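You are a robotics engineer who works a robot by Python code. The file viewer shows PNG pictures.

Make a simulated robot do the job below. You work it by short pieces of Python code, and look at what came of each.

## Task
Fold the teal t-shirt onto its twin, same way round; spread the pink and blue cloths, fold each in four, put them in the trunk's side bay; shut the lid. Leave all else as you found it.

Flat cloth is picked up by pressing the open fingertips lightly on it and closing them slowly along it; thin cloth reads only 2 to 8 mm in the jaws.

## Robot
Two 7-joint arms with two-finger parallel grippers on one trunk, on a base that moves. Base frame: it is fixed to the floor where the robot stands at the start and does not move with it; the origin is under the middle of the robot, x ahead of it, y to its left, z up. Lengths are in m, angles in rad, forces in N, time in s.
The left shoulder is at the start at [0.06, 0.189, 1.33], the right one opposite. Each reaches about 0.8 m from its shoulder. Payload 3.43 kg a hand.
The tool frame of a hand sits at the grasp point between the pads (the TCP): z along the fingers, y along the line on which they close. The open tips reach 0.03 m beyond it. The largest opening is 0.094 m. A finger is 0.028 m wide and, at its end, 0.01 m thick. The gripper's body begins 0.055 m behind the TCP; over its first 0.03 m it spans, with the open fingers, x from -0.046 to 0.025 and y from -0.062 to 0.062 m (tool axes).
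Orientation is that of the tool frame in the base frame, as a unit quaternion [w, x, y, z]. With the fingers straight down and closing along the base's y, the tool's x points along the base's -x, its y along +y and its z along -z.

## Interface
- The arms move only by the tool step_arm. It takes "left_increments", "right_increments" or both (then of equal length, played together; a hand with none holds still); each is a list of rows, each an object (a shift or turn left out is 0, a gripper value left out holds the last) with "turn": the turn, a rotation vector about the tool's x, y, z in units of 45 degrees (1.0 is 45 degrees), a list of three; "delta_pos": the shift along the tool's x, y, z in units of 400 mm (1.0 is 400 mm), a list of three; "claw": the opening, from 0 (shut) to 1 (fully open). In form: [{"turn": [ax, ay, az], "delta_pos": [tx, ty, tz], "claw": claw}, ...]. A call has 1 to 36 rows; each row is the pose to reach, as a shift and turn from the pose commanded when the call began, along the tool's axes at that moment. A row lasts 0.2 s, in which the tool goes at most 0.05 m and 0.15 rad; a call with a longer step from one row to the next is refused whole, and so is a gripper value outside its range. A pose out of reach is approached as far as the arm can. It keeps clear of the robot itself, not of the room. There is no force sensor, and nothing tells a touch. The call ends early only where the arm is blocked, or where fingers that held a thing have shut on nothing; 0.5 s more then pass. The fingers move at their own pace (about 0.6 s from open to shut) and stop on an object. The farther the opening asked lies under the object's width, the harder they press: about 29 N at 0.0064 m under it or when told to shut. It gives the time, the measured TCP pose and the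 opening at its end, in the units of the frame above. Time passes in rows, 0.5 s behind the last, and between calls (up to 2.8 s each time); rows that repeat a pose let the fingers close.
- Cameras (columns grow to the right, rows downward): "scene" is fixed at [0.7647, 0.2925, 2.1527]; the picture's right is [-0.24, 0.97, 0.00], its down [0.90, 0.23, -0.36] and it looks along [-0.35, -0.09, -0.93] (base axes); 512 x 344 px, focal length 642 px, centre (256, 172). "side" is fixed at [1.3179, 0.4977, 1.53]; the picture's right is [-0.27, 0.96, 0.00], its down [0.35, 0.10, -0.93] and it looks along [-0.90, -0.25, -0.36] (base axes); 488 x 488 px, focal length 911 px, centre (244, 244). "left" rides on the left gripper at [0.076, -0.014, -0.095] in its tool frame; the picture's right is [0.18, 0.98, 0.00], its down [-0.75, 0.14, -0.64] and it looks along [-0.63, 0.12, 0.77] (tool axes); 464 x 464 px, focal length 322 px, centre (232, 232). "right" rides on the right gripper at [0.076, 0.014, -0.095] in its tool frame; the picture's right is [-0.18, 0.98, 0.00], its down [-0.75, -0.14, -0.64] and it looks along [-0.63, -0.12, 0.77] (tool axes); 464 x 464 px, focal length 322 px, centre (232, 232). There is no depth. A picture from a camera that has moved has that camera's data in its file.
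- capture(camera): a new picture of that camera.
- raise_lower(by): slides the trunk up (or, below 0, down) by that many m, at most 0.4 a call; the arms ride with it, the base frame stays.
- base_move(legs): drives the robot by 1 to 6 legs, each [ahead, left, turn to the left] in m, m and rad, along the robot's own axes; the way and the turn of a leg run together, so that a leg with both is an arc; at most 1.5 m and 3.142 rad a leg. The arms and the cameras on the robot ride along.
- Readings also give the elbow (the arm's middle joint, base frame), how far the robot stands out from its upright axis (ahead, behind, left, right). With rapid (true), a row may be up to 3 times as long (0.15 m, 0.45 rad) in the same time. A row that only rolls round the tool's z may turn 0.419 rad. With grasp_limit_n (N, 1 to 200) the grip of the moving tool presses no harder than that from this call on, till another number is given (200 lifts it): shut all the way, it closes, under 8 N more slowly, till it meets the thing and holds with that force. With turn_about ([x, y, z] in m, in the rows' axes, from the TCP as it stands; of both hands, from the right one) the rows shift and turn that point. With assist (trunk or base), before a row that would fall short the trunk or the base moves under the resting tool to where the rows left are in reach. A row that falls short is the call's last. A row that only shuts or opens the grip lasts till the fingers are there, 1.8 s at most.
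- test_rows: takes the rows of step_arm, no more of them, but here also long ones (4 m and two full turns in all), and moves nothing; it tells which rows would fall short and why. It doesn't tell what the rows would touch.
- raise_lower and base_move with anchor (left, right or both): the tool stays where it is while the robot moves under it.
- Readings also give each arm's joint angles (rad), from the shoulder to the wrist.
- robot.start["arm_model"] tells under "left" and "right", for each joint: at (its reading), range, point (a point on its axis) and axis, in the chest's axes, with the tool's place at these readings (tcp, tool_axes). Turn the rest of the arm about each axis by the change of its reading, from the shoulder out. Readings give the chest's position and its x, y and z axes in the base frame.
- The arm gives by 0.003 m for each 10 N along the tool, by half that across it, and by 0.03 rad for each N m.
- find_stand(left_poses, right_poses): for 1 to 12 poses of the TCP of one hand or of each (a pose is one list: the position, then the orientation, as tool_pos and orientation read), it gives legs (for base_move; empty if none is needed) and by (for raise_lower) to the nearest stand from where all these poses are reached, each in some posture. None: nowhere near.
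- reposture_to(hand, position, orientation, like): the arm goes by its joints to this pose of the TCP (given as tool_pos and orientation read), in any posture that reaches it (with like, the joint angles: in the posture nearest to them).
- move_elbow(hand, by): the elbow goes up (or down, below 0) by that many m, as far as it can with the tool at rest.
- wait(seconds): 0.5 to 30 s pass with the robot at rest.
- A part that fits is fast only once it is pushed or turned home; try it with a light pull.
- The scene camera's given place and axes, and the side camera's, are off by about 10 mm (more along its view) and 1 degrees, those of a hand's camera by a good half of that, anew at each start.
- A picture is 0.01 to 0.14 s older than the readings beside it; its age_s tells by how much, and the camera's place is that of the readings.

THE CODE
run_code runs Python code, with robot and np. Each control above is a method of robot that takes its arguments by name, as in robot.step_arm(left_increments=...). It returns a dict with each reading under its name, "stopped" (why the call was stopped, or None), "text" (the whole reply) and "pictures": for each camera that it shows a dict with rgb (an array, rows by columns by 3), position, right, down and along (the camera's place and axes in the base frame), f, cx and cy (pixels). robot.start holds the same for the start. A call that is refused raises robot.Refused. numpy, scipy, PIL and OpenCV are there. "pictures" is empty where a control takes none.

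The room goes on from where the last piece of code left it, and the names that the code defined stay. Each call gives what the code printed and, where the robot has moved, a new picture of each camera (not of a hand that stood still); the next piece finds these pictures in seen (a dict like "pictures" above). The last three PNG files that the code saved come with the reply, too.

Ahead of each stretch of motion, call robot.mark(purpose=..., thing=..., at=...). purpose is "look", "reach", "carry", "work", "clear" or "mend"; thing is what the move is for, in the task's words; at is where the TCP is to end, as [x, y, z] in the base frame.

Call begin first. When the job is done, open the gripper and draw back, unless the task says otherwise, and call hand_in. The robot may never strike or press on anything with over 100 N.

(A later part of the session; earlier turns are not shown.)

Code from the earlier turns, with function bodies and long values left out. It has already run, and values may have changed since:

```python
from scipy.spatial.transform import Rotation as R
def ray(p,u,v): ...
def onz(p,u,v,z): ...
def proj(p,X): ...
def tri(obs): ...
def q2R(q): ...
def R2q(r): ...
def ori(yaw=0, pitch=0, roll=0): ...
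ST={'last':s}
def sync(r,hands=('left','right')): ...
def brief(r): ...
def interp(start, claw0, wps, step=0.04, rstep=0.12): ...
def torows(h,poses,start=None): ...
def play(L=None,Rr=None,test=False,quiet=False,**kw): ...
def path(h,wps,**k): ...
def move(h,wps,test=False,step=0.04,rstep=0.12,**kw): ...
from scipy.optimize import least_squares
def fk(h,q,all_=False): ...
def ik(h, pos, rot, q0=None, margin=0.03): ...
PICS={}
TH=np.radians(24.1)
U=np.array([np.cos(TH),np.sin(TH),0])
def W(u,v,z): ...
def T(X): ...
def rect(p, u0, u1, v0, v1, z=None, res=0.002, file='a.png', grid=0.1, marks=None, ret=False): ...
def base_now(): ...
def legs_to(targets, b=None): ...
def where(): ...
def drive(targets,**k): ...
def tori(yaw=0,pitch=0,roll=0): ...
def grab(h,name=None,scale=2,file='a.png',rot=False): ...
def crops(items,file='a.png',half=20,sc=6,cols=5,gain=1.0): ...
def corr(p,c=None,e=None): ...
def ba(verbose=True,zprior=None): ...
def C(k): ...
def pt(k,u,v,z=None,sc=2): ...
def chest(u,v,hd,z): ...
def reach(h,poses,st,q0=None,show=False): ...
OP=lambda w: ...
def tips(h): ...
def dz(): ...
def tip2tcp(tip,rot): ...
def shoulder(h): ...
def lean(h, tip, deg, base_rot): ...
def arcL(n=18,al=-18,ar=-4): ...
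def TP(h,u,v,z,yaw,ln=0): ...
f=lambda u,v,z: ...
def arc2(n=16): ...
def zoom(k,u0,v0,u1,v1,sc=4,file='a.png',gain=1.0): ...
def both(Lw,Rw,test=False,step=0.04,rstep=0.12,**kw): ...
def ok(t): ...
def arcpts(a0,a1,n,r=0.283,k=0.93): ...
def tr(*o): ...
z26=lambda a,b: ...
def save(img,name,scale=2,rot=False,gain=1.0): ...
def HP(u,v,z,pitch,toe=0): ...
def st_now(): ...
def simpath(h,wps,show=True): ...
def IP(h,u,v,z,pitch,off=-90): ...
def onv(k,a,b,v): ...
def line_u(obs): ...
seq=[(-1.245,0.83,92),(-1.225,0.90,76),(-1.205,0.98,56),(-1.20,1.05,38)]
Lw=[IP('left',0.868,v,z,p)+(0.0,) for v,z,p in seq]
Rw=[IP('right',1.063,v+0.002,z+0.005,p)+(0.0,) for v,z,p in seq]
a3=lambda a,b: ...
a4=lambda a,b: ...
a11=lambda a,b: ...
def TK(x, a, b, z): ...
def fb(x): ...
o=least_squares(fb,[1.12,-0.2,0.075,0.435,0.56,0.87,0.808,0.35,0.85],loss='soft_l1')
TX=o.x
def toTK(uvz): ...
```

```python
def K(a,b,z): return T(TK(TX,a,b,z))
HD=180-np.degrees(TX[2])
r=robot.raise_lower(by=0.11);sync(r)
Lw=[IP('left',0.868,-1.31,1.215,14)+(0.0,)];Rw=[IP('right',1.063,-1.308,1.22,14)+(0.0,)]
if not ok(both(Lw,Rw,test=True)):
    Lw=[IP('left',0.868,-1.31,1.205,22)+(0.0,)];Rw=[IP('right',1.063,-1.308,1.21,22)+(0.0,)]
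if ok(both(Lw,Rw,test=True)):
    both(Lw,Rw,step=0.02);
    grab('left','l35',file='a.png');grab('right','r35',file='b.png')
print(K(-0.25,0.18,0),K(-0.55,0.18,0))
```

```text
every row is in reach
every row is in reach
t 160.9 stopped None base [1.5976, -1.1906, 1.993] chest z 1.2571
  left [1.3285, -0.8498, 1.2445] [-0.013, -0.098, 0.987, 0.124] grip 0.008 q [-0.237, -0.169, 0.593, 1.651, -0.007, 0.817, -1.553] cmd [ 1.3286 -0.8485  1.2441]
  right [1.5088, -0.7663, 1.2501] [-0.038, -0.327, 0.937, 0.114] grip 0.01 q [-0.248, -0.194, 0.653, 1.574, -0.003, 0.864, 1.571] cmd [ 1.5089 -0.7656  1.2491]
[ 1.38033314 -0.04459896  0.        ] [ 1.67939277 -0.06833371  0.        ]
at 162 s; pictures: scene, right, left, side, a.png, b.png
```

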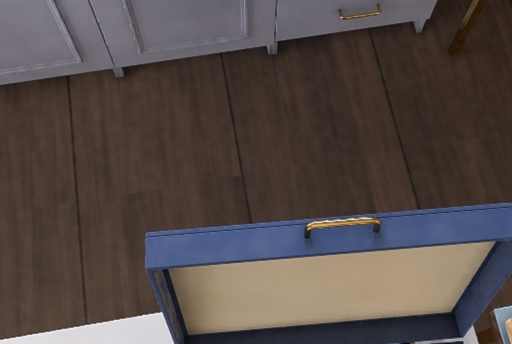

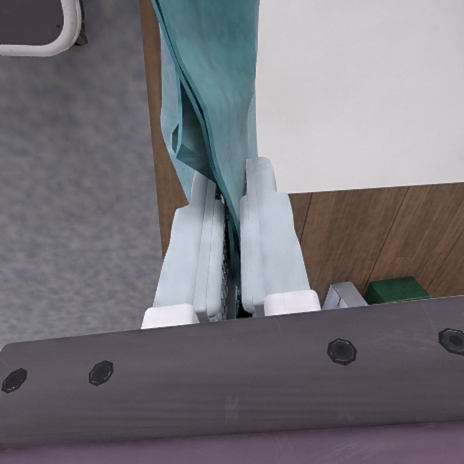

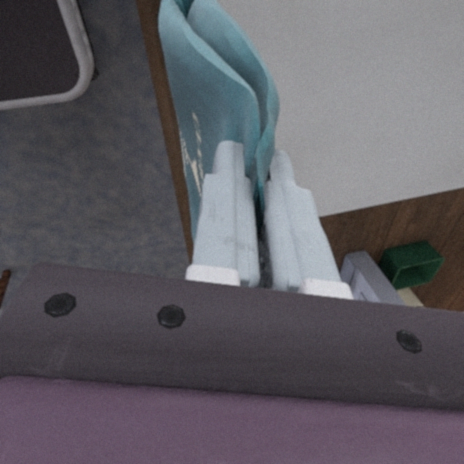

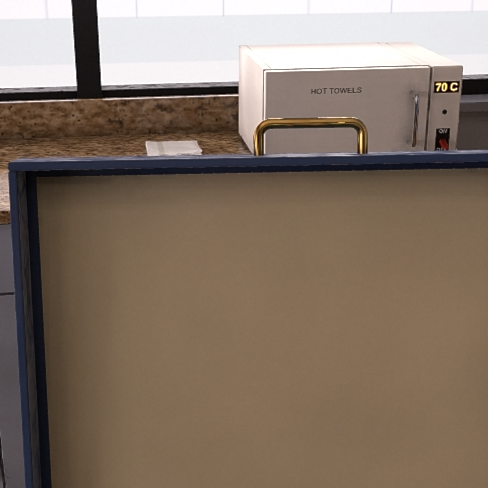

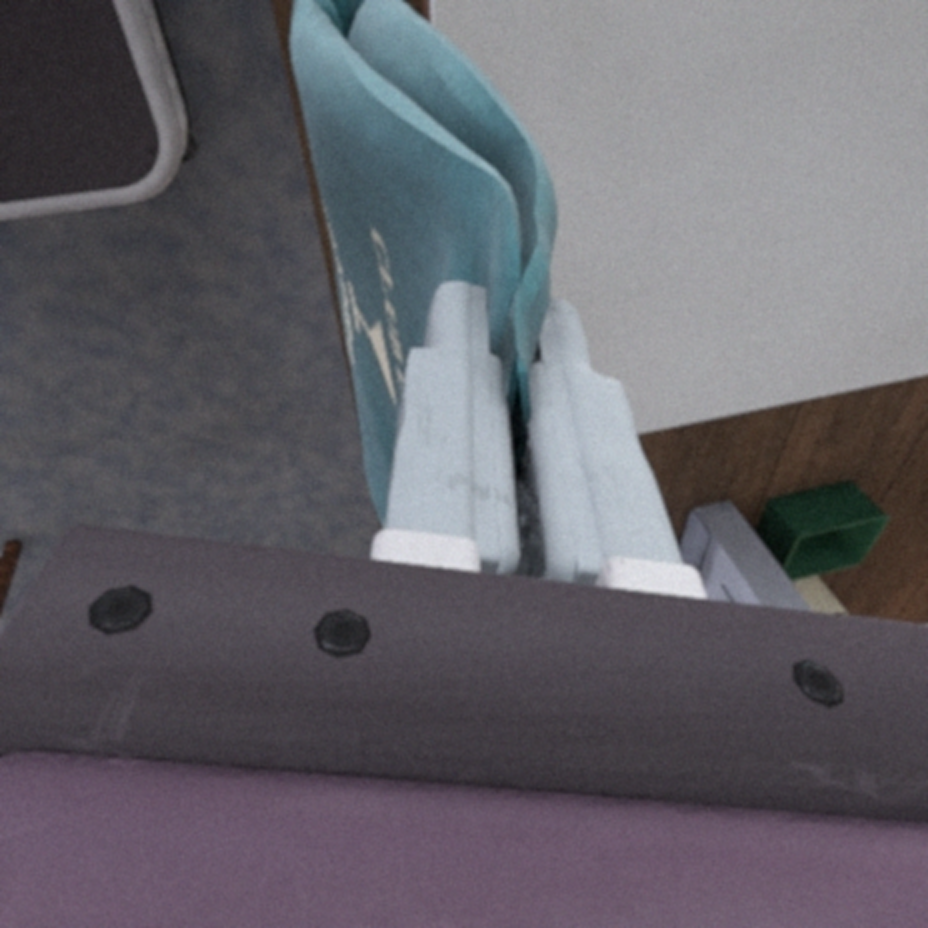

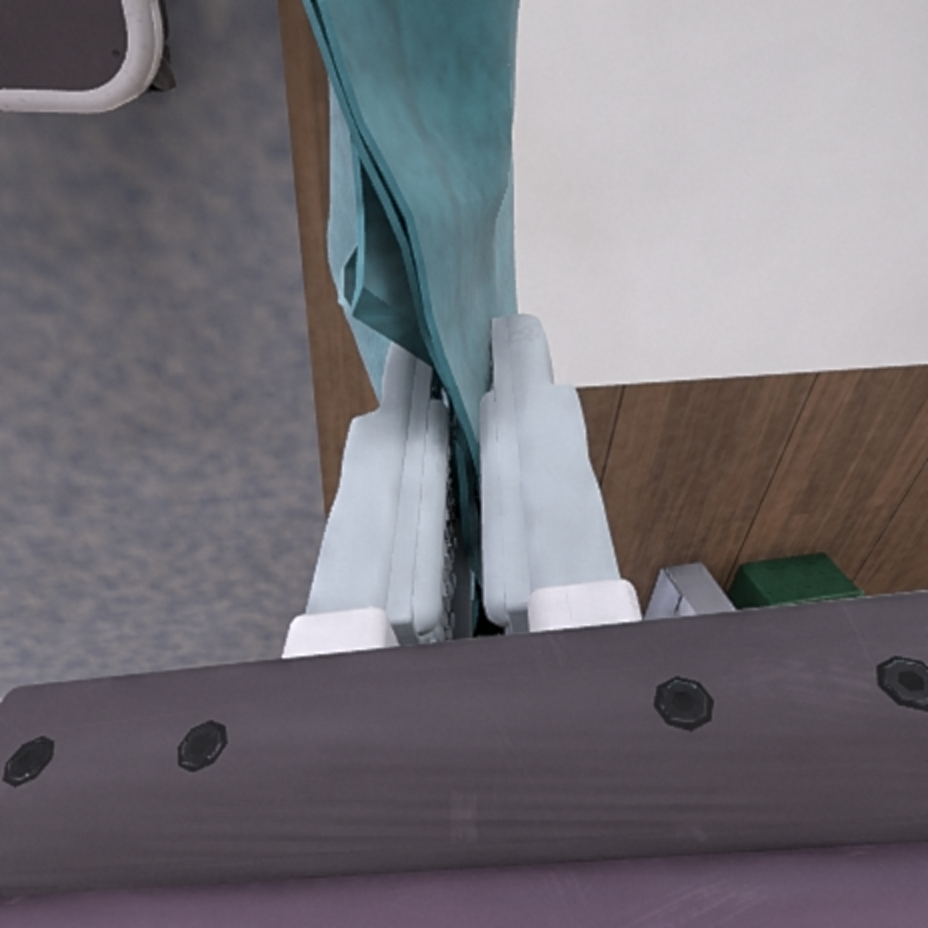

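```python
drive([(1.27,-1.62,90),(1.72,-1.17,180),(1.56,-0.20,HD),(1.38,-0.045,HD)])
def whereK():
    b=base_now();print('base abh',toTK(T([b[0],b[1],0]))[:2],round((np.degrees(b[2]-TH)-HD+180)%360-180,1))
    for h in('left','right'): print(h,'tip abz',toTK(np.mean(tips(h),0)),ST['last'][h+'_grip_width'])
whereK()
grab('left','l36',file='a.png');grab('right','r36',file='b.png');
```

```text
[[ 0.119 -0.298 -0.002]
 [-0.    -0.707  1.571]
 [ 0.198 -0.963 -0.079]
 [ 0.192 -0.14   0.   ]]
None
base u,v,hd [ 1.427 -0.049] -186.2 chest z 1.2572
  left uvz [ 0.991  -0.1099  1.2446] grip 0.008
  right uvz [1.0101 0.087  1.2506] grip 0.01
base abh [-0.297  0.179] -1.7
left tip abz [0.14  0.086 1.215] 0.008
right tip abz [0.137 0.28  1.221] 0.01
at 176 s; pictures: scene, right, left, side, a.png, b.png
```

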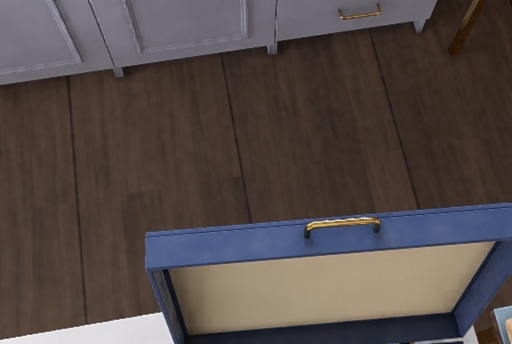

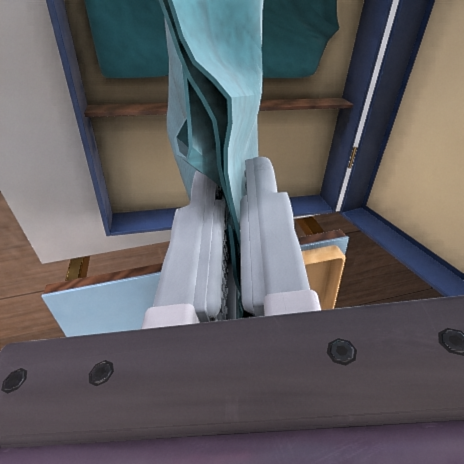

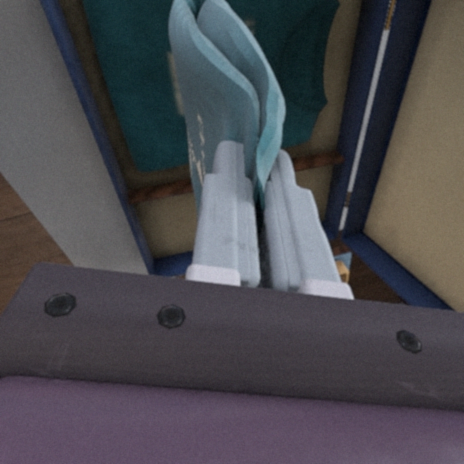

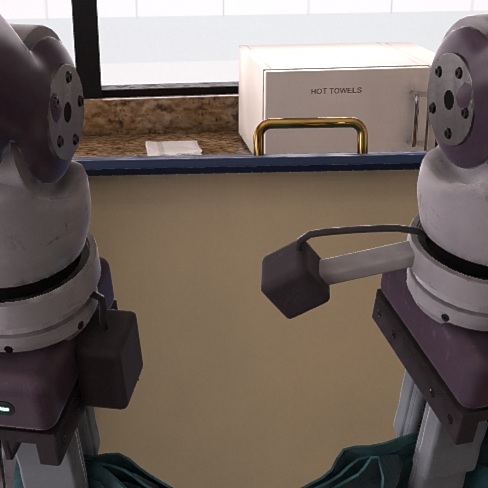

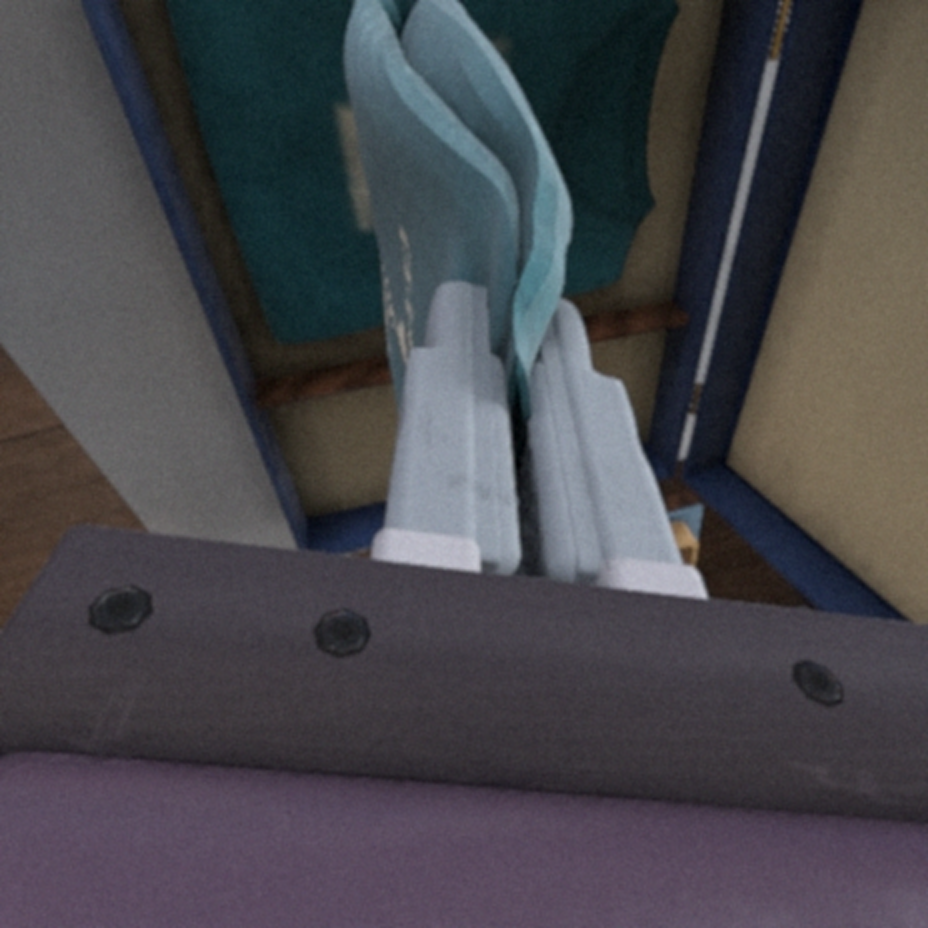

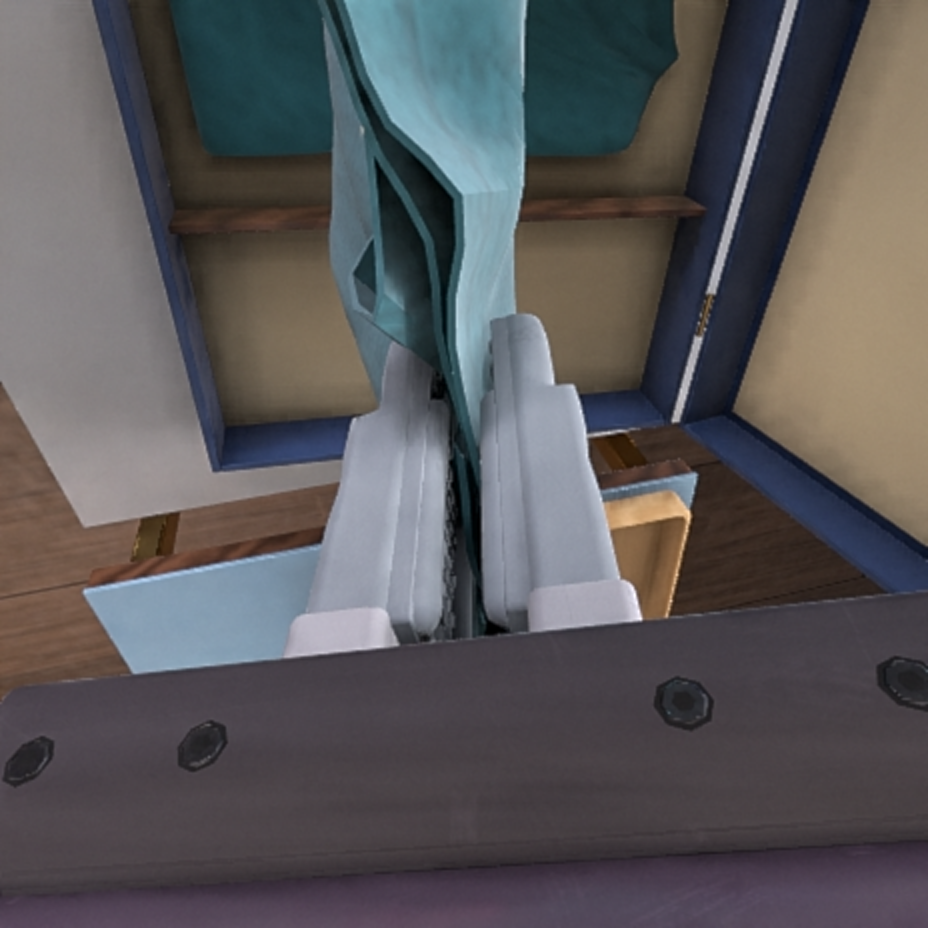

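```python
print('twin',[toTK(tr(('r36',a/2,b/2),('l36',c/2,d/2))[0]).tolist() for a,b,c,d in[(207,153,277,340),(628,150,618,278),(680,52,655,203)]])
for k,P in(('r36',[(207,153),(628,150),(680,52)]),('l36',[(277,340),(618,278),(655,203),(679,5)])): print(k,[toTK(pt(k,a,b,0.82))[:2].tolist() for a,b in P])
print('rim',toTK(pt('r36',215,471,0.868)),toTK(pt('r36',670,422,0.868)),toTK(pt('r36',92,0,0.868)),'divider',toTK(pt('r36',172,228,0.85)),toTK(pt('r36',705,211,0.85)),'floor',toTK(pt('r36',225,428,0.81)),toTK(pt('r36',640,391,0.81)))
RG={h:q2R(PICS[h[0]+'33']['tq']) for h in('left','right')}
def GP(h,a,b,z,pitch,f=1.0):
    # the grip as taken at the table's end, turned rigidly; pitch>0: fingers point toward the hinge
    rot=R.from_euler('z',HD-90,degrees=True)*R.from_rotvec(U*np.radians(pitch-99))*RG[h]
    tip=TK(TX,a,b,z);return tip2tcp(tip,rot),rot
r=robot.base_move(legs=[[0.055,0,0.02]]);sync(r);whereK()
BL,BR=0.075,0.272
seq=[(0.06,1.17,5),(0.04,1.135,0),(0.075,1.10,0),(0.15,1.06,0),(0.23,0.99,0),(0.295,0.91,0),(0.328,0.85,-2)]
Lw=[GP('left',a,BL,z,p)+(0.0,) for a,z,p in seq];Rw=[GP('right',a,BR,z+0.004,p)+(0.0,) for a,z,p in seq]
both(Lw,Rw,test=True);
```

```text
twin [[0.038, 0.315, 0.798], [0.372, 0.317, 0.798], [0.4, 0.246, 0.802]]
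r36 [[0.044, 0.311], [0.367, 0.313], [0.397, 0.246]]
l36 [[0.039, 0.302], [0.356, 0.302], [0.384, 0.237], [0.382, 0.094]]
rim [0.006 0.553 0.868] [0.438 0.553 0.868] [0.004 0.223 0.868] divider [0.014 0.352 0.85 ] [0.431 0.354 0.85 ] floor [0.011 0.546 0.81 ] [0.433 0.551 0.81 ]
base abh [-0.24   0.171] -0.6
left tip abz [0.196 0.078 1.214] 0.008
right tip abz [0.197 0.273 1.22 ] 0.01
every row is in reach
at 179 s; pictures: scene, right, left, side
```

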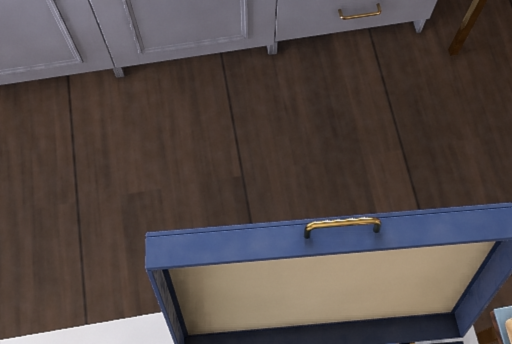

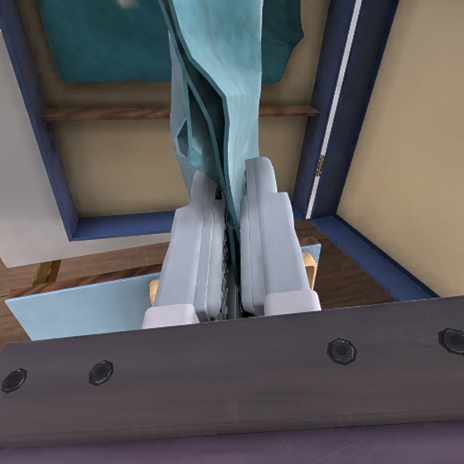

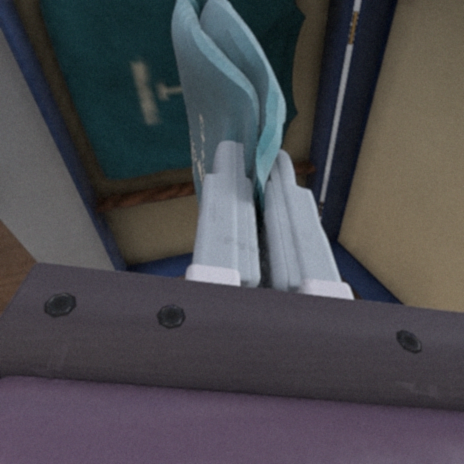

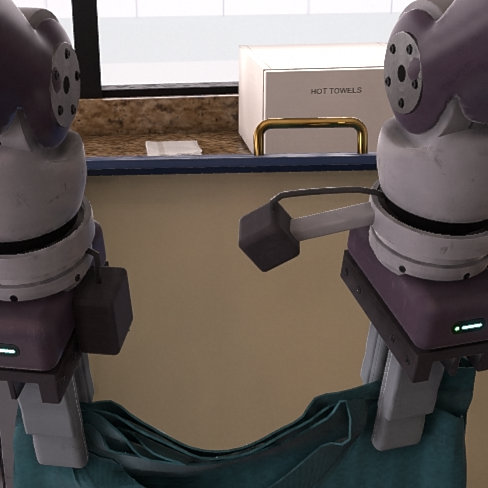

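```python
BL,BR=0.072,0.269
seq=[(0.09,1.185,4),(0.05,1.16,0),(0.042,1.14,0)]
Lw=[GP('left',a,BL,z,p)+(0.0,3) for a,z,p in seq];Rw=[GP('right',a,BR,z+0.004,p)+(0.0,3) for a,z,p in seq]
both(Lw,Rw,step=0.02,quiet=True);dz();whereK()
grab('left','l37',file=None);grab('right','r37',file=None)
save(PICS['l37']['rgb'],'a.png',gain=1.4);save(PICS['r37']['rgb'],'b.png',gain=1.2)
```

```text
give (measured-commanded) uvz mm: {'left': [2.4, -0.2, 1.2], 'right': [4.4, -0.6, 0.9]} z 1.1706 1.1742 grip 0.008 0.01
base abh [-0.241  0.171] -0.6
left tip abz [0.04  0.072 1.141] 0.008
right tip abz [0.038 0.269 1.145] 0.01
at 185 s; pictures: scene, right, left, side, a.png, b.png
```

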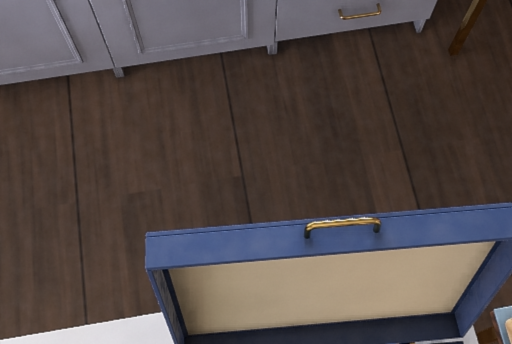

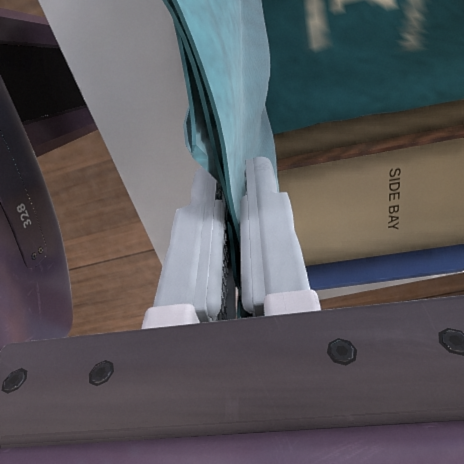

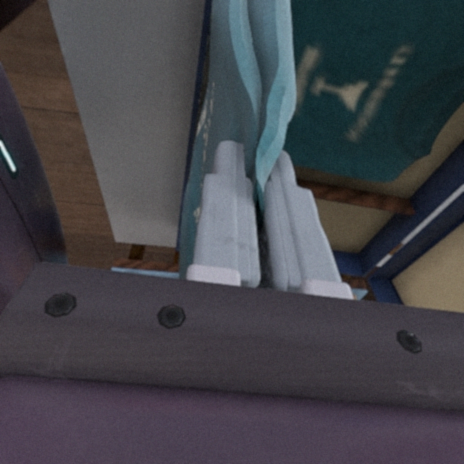

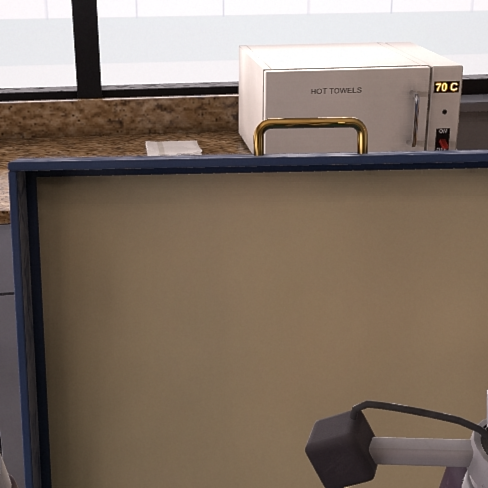

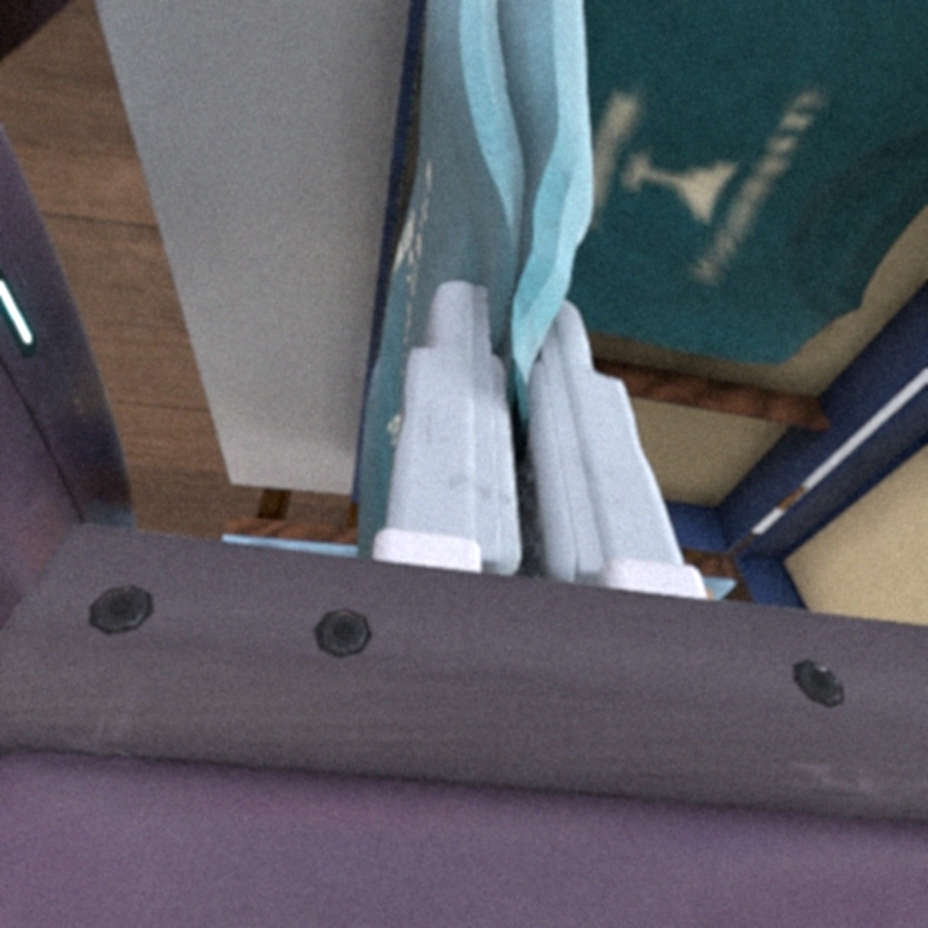

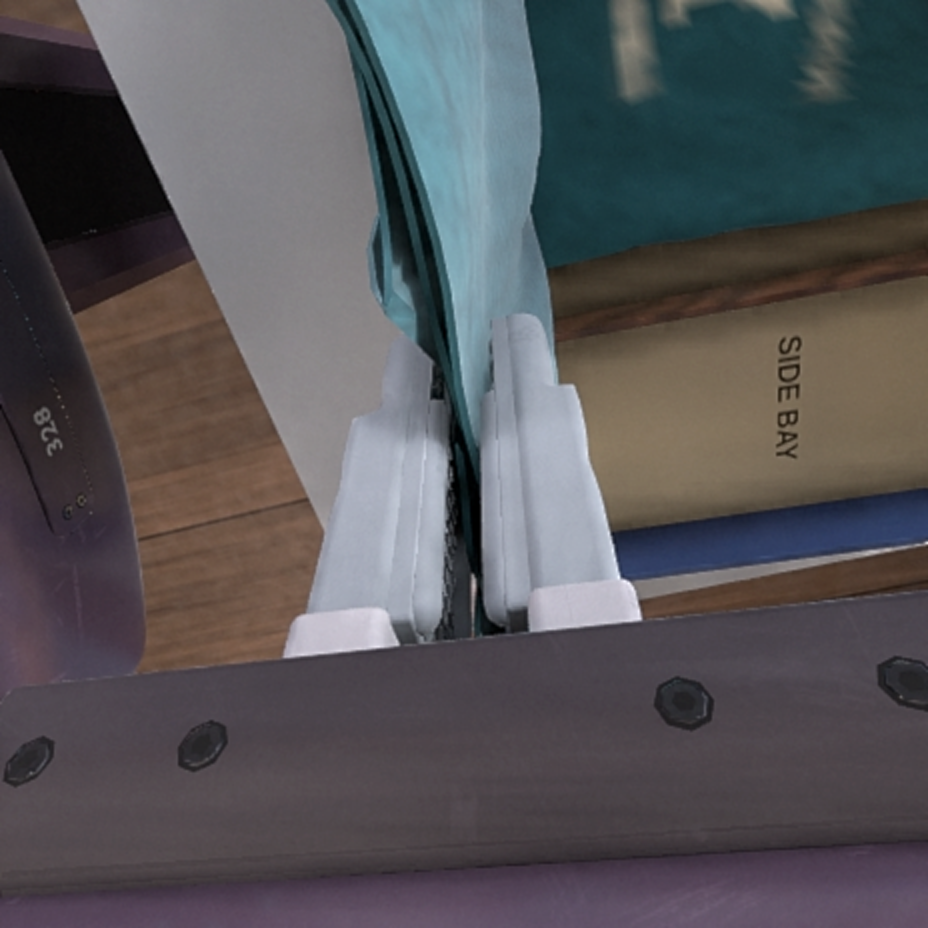

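```python
seq=[(0.046,1.118,0),(0.10,1.095,0),(0.17,1.05,0),(0.24,0.99,0),(0.295,0.92,0),(0.332,0.848,-3)]
Lw=[GP('left',a,BL,z,p)+(0.0,2) for a,z,p in seq];Rw=[GP('right',a,BR,z+0.004,p)+(0.0,2) for a,z,p in seq]
if ok(both(Lw,Rw,test=True)):
    both(Lw,Rw,step=0.025);dz();whereK()
    grab('left','l38',file=None);grab('right','r38',file=None)
    save(PICS['l38']['rgb'],'a.png',gain=1.4);save(PICS['r38']['rgb'],'b.png',gain=1.2)
```

```text
every row is in reach
t 190.6 stopped None base [1.2724, 0.5111, -2.81] chest z 1.2601
  left [0.7684, 0.2203, 0.879] [-0.076, 0.822, -0.561, -0.065] grip 0.008 q [-0.068, 1.361, 0.175, 0.897, 0.29, 0.757, -1.679] cmd [0.7666 0.2203 0.8774]
  right [0.6989, 0.4184, 0.8821] [0.043, 0.803, -0.586, 0.1] grip 0.01 q [-0.096, 1.349, 0.213, 0.848, 0.312, 0.777, 1.461] cmd [0.6967 0.4174 0.8813]
give (measured-commanded) uvz mm: {'left': [1.6, -0.7, 1.6], 'right': [2.4, -0.0, 0.8]} z 0.879 0.8821 grip 0.008 0.01
base abh [-0.241  0.171] -0.6
left tip abz [0.33  0.071 0.85 ] 0.008
right tip abz [0.33  0.269 0.853] 0.01
at 191 s; pictures: scene, right, left, side, a.png, b.png
```

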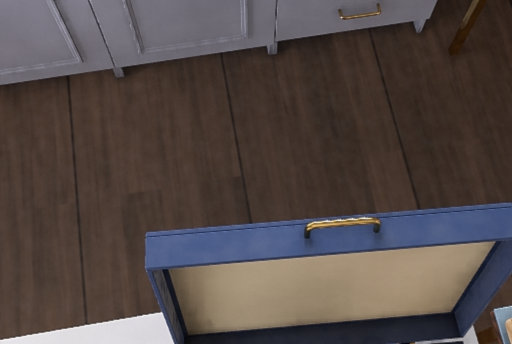

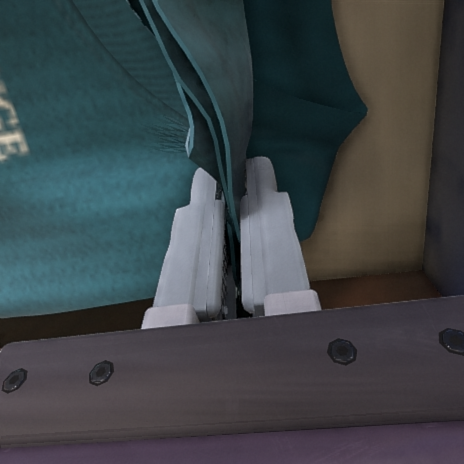

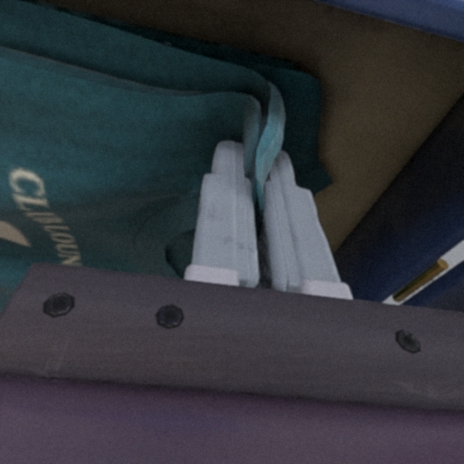

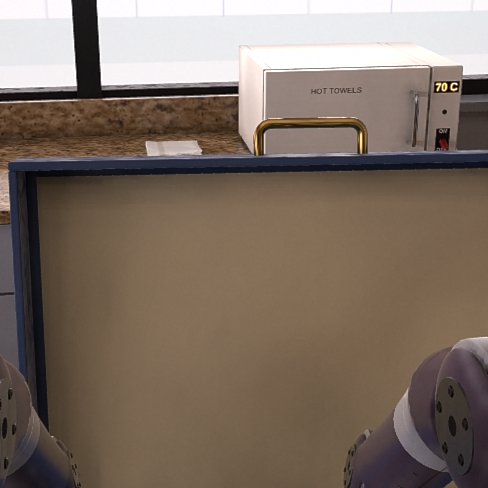

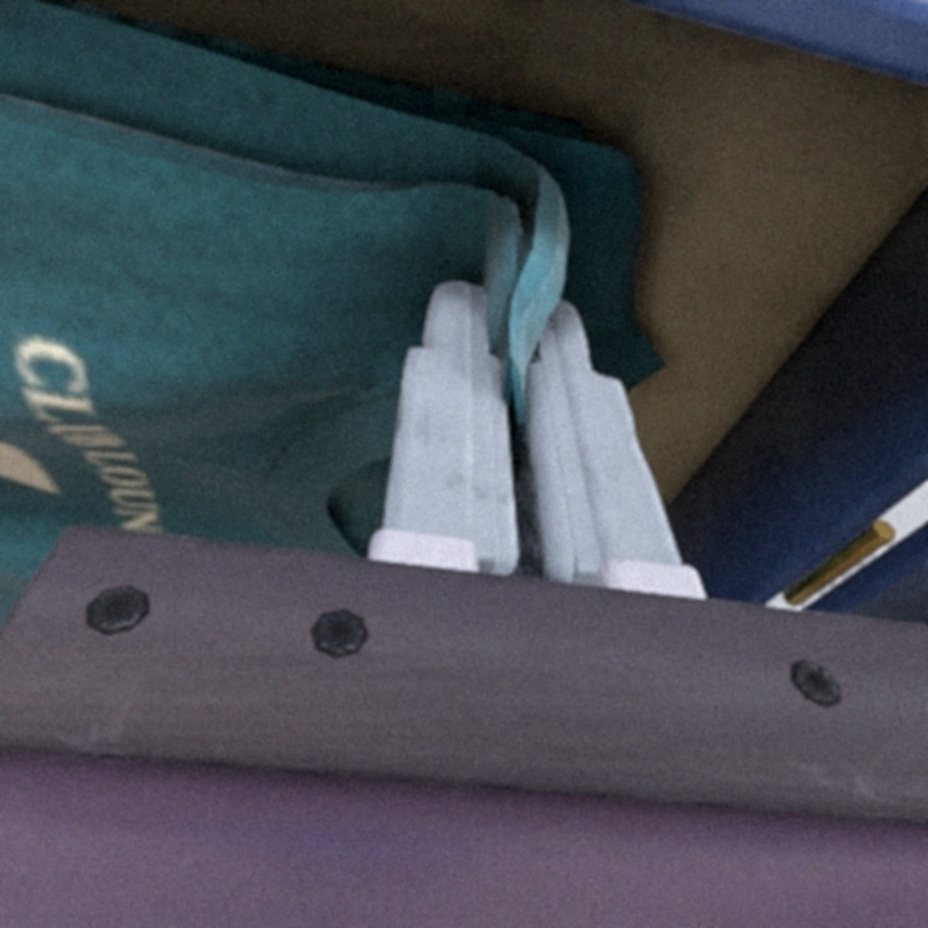

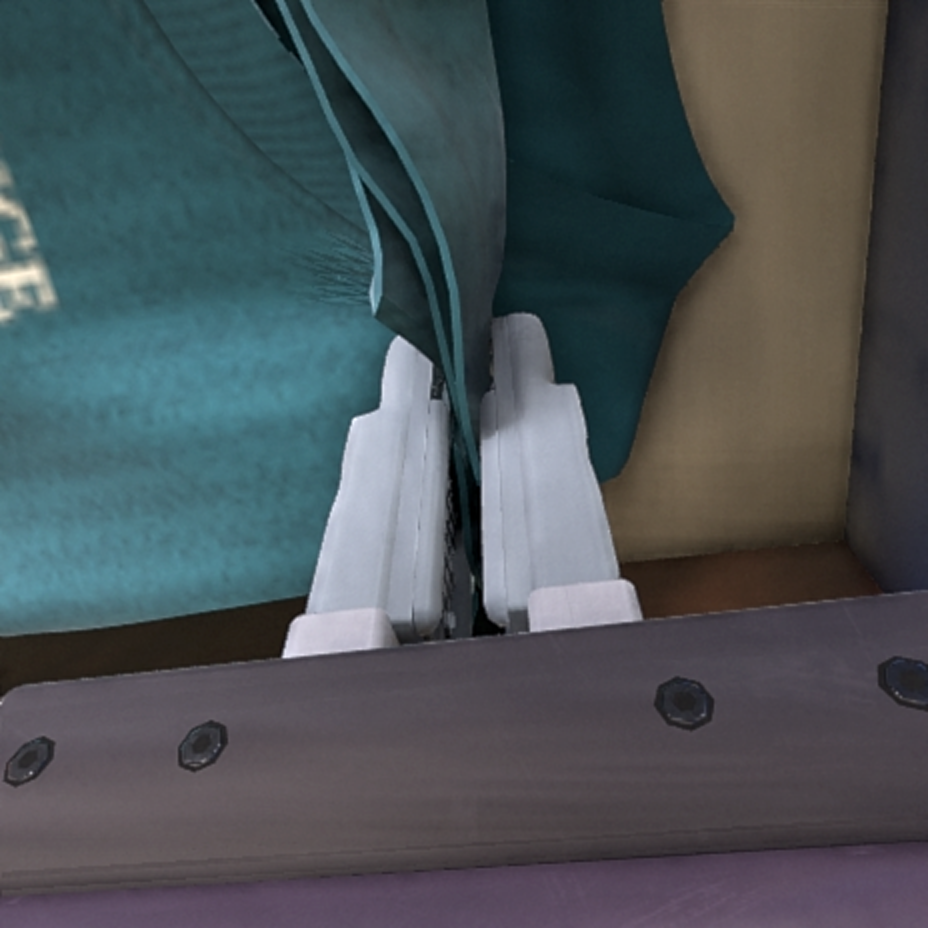

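```python
robot.mark(purpose='clear',thing='folded teal t-shirt',at=[float(x) for x in TK(TX,0.2,0.2,1.15)])
seq=[(0.357,0.851,0,OP(0.055),4),(0.372,0.862,3,OP(0.055),2),(0.392,0.885,8,OP(0.055),2),(0.395,0.92,8,OP(0.055),2)]
Lw=[GP('left',a,BL,z,p)+(c,n) for a,z,p,c,n in seq];Rw=[GP('right',a,BR,z+0.004,p)+(c,n) for a,z,p,c,n in seq]
def KP(h,a,b,z,yaw=-90,ln=0):
    tip=TK(TX,a,b,z);rot=lean(h,tip,ln,tori(HD+yaw));return tip2tcp(tip,rot),rot
Lw2=[KP('left',0.21,0.0,1.12)+(1.0,)];Rw2=[KP('right',0.21,0.25,1.12)+(1.0,)]
if ok(both(Lw+Lw2,Rw+Rw2,test=True)):
    both(Lw,Rw,quiet=True);grab('left','l39',file=None);grab('right','r39',file=None)
    both(Lw2,Rw2,quiet=True);dz()
    grab('left','l40',file=None);grab('right','r40',file=None)
    save(PICS['l40']['rgb'],'a.png',gain=1.4);save(PICS['r39']['rgb'],'b.png',gain=1.2)
    rect(C('l40'),0.62,1.2,-0.25,0.42,z=0.835,res=0.0007,grid=0.1,file='c.png')
```

```text
every row is in reach
give (measured-commanded) uvz mm: {'left': [3.7, -1.4, 2.1], 'right': [4.3, -0.6, 1.6]} z 1.1521 1.1516 grip 0.094 0.094
at 196 s; pictures: scene, right, left, side, a.png, b.png, c.png
```

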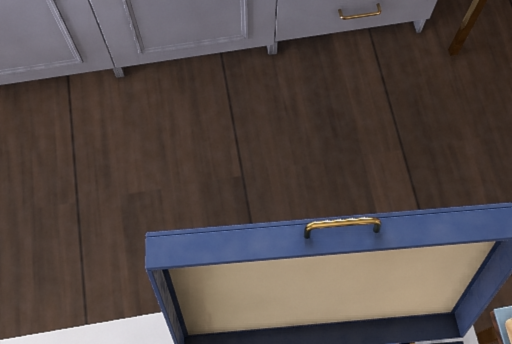

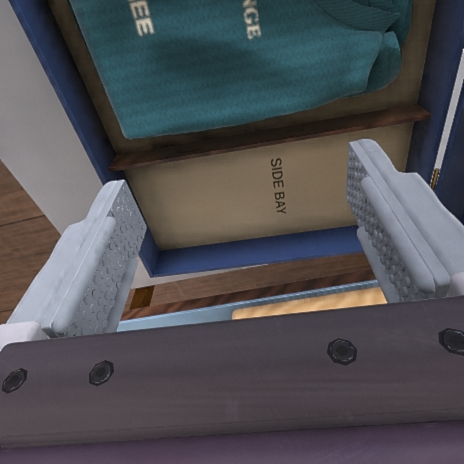

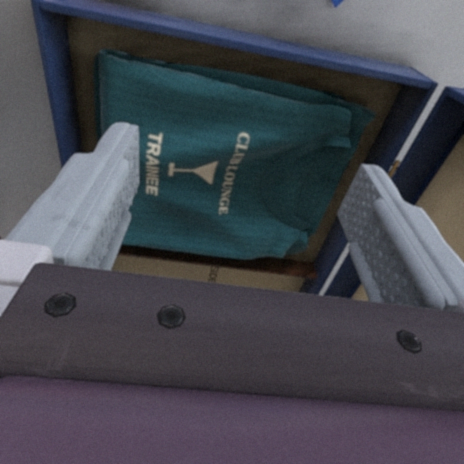

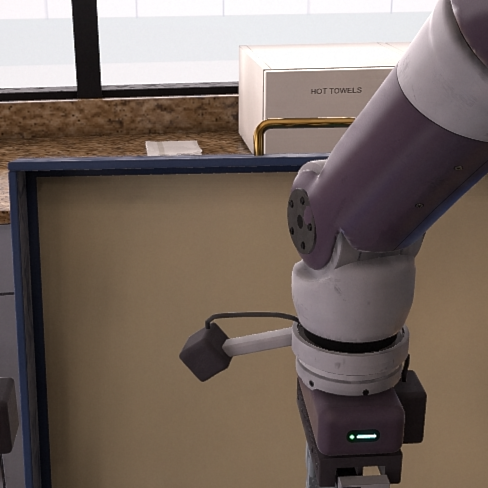

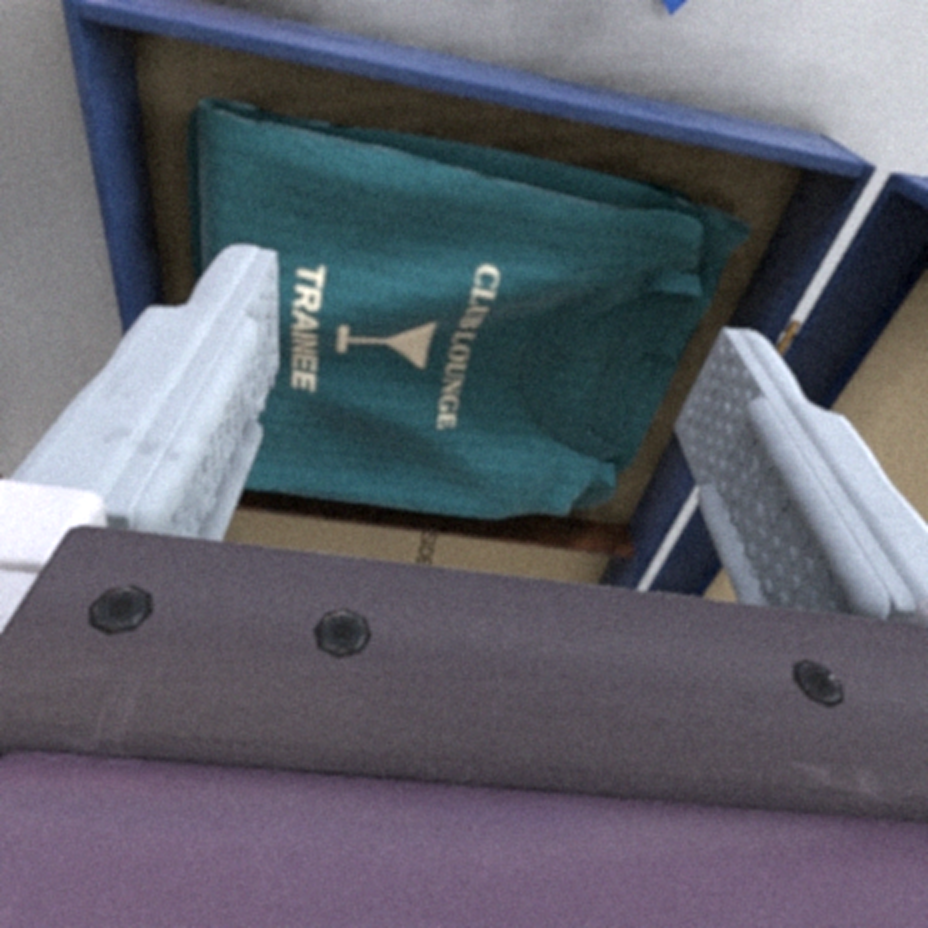

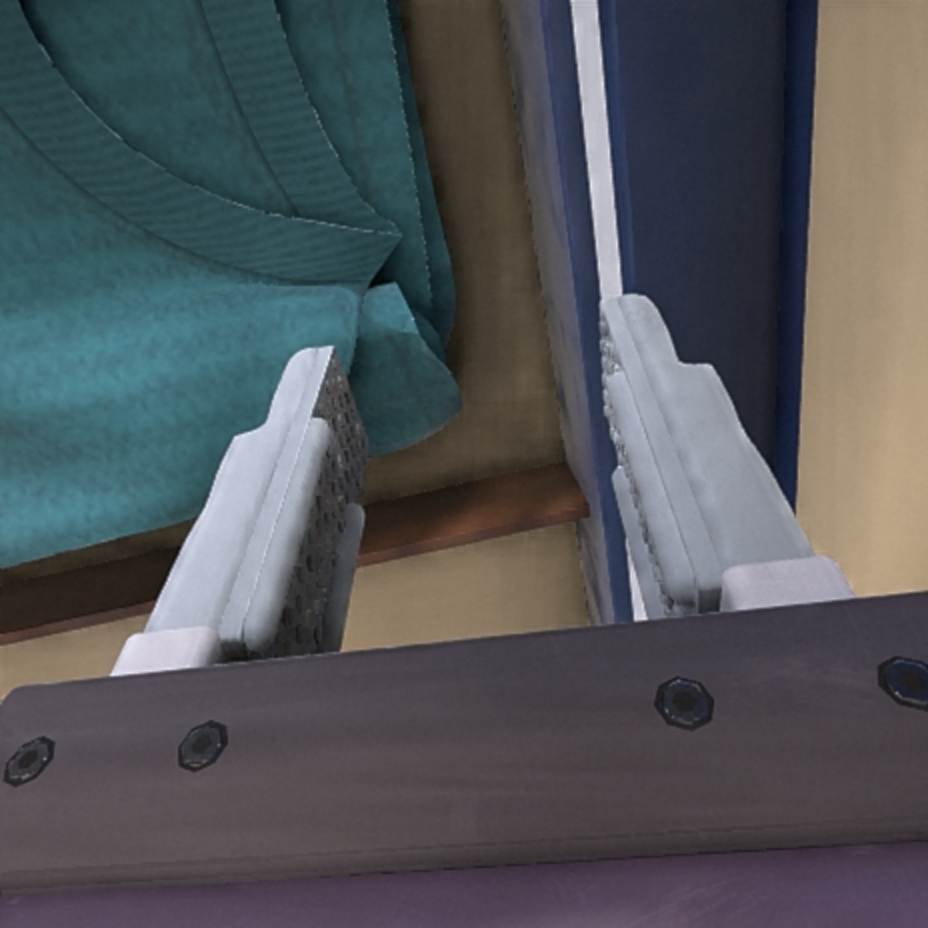

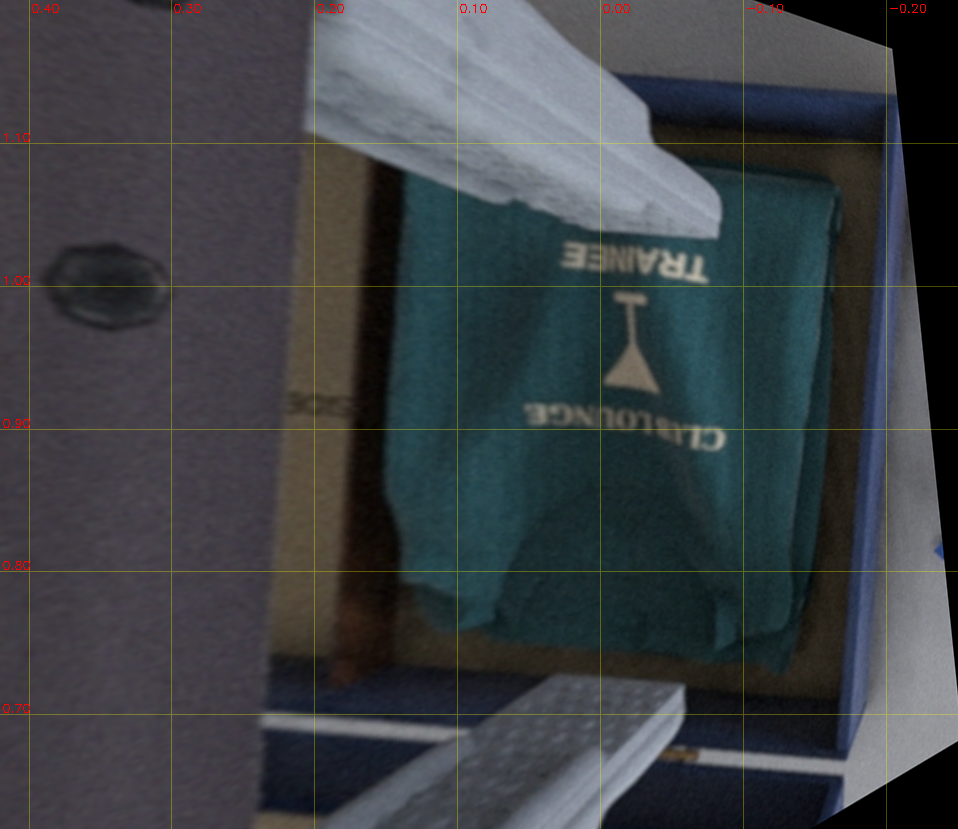

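```python
print('collar tip',toTK(tr(('r39',201,117),('r40',405,12))[0]) if False else '')
robot.mark(purpose='reach',thing='pink and blue cloths',at=[float(x) for x in W(1.02,-0.42,1.15)])
drive([(1.46,-0.50,180)])
grab('left','l41',file=None);grab('right','r41',file=None)
save(PICS['l41']['rgb'],'a.png',gain=1.3);save(PICS['r41']['rgb'],'b.png',gain=1.0)
```

```text
collar tip 
[[-0.11   0.443  0.089]]
None
base u,v,hd [ 1.456 -0.502] -180.2 chest z 1.2602
  left uvz [ 1.0132 -0.677   1.1523] grip 0.094
  right uvz [ 1.0119 -0.4264  1.1518] grip 0.094
at 200 s; pictures: scene, right, left, side, a.png, b.png
```

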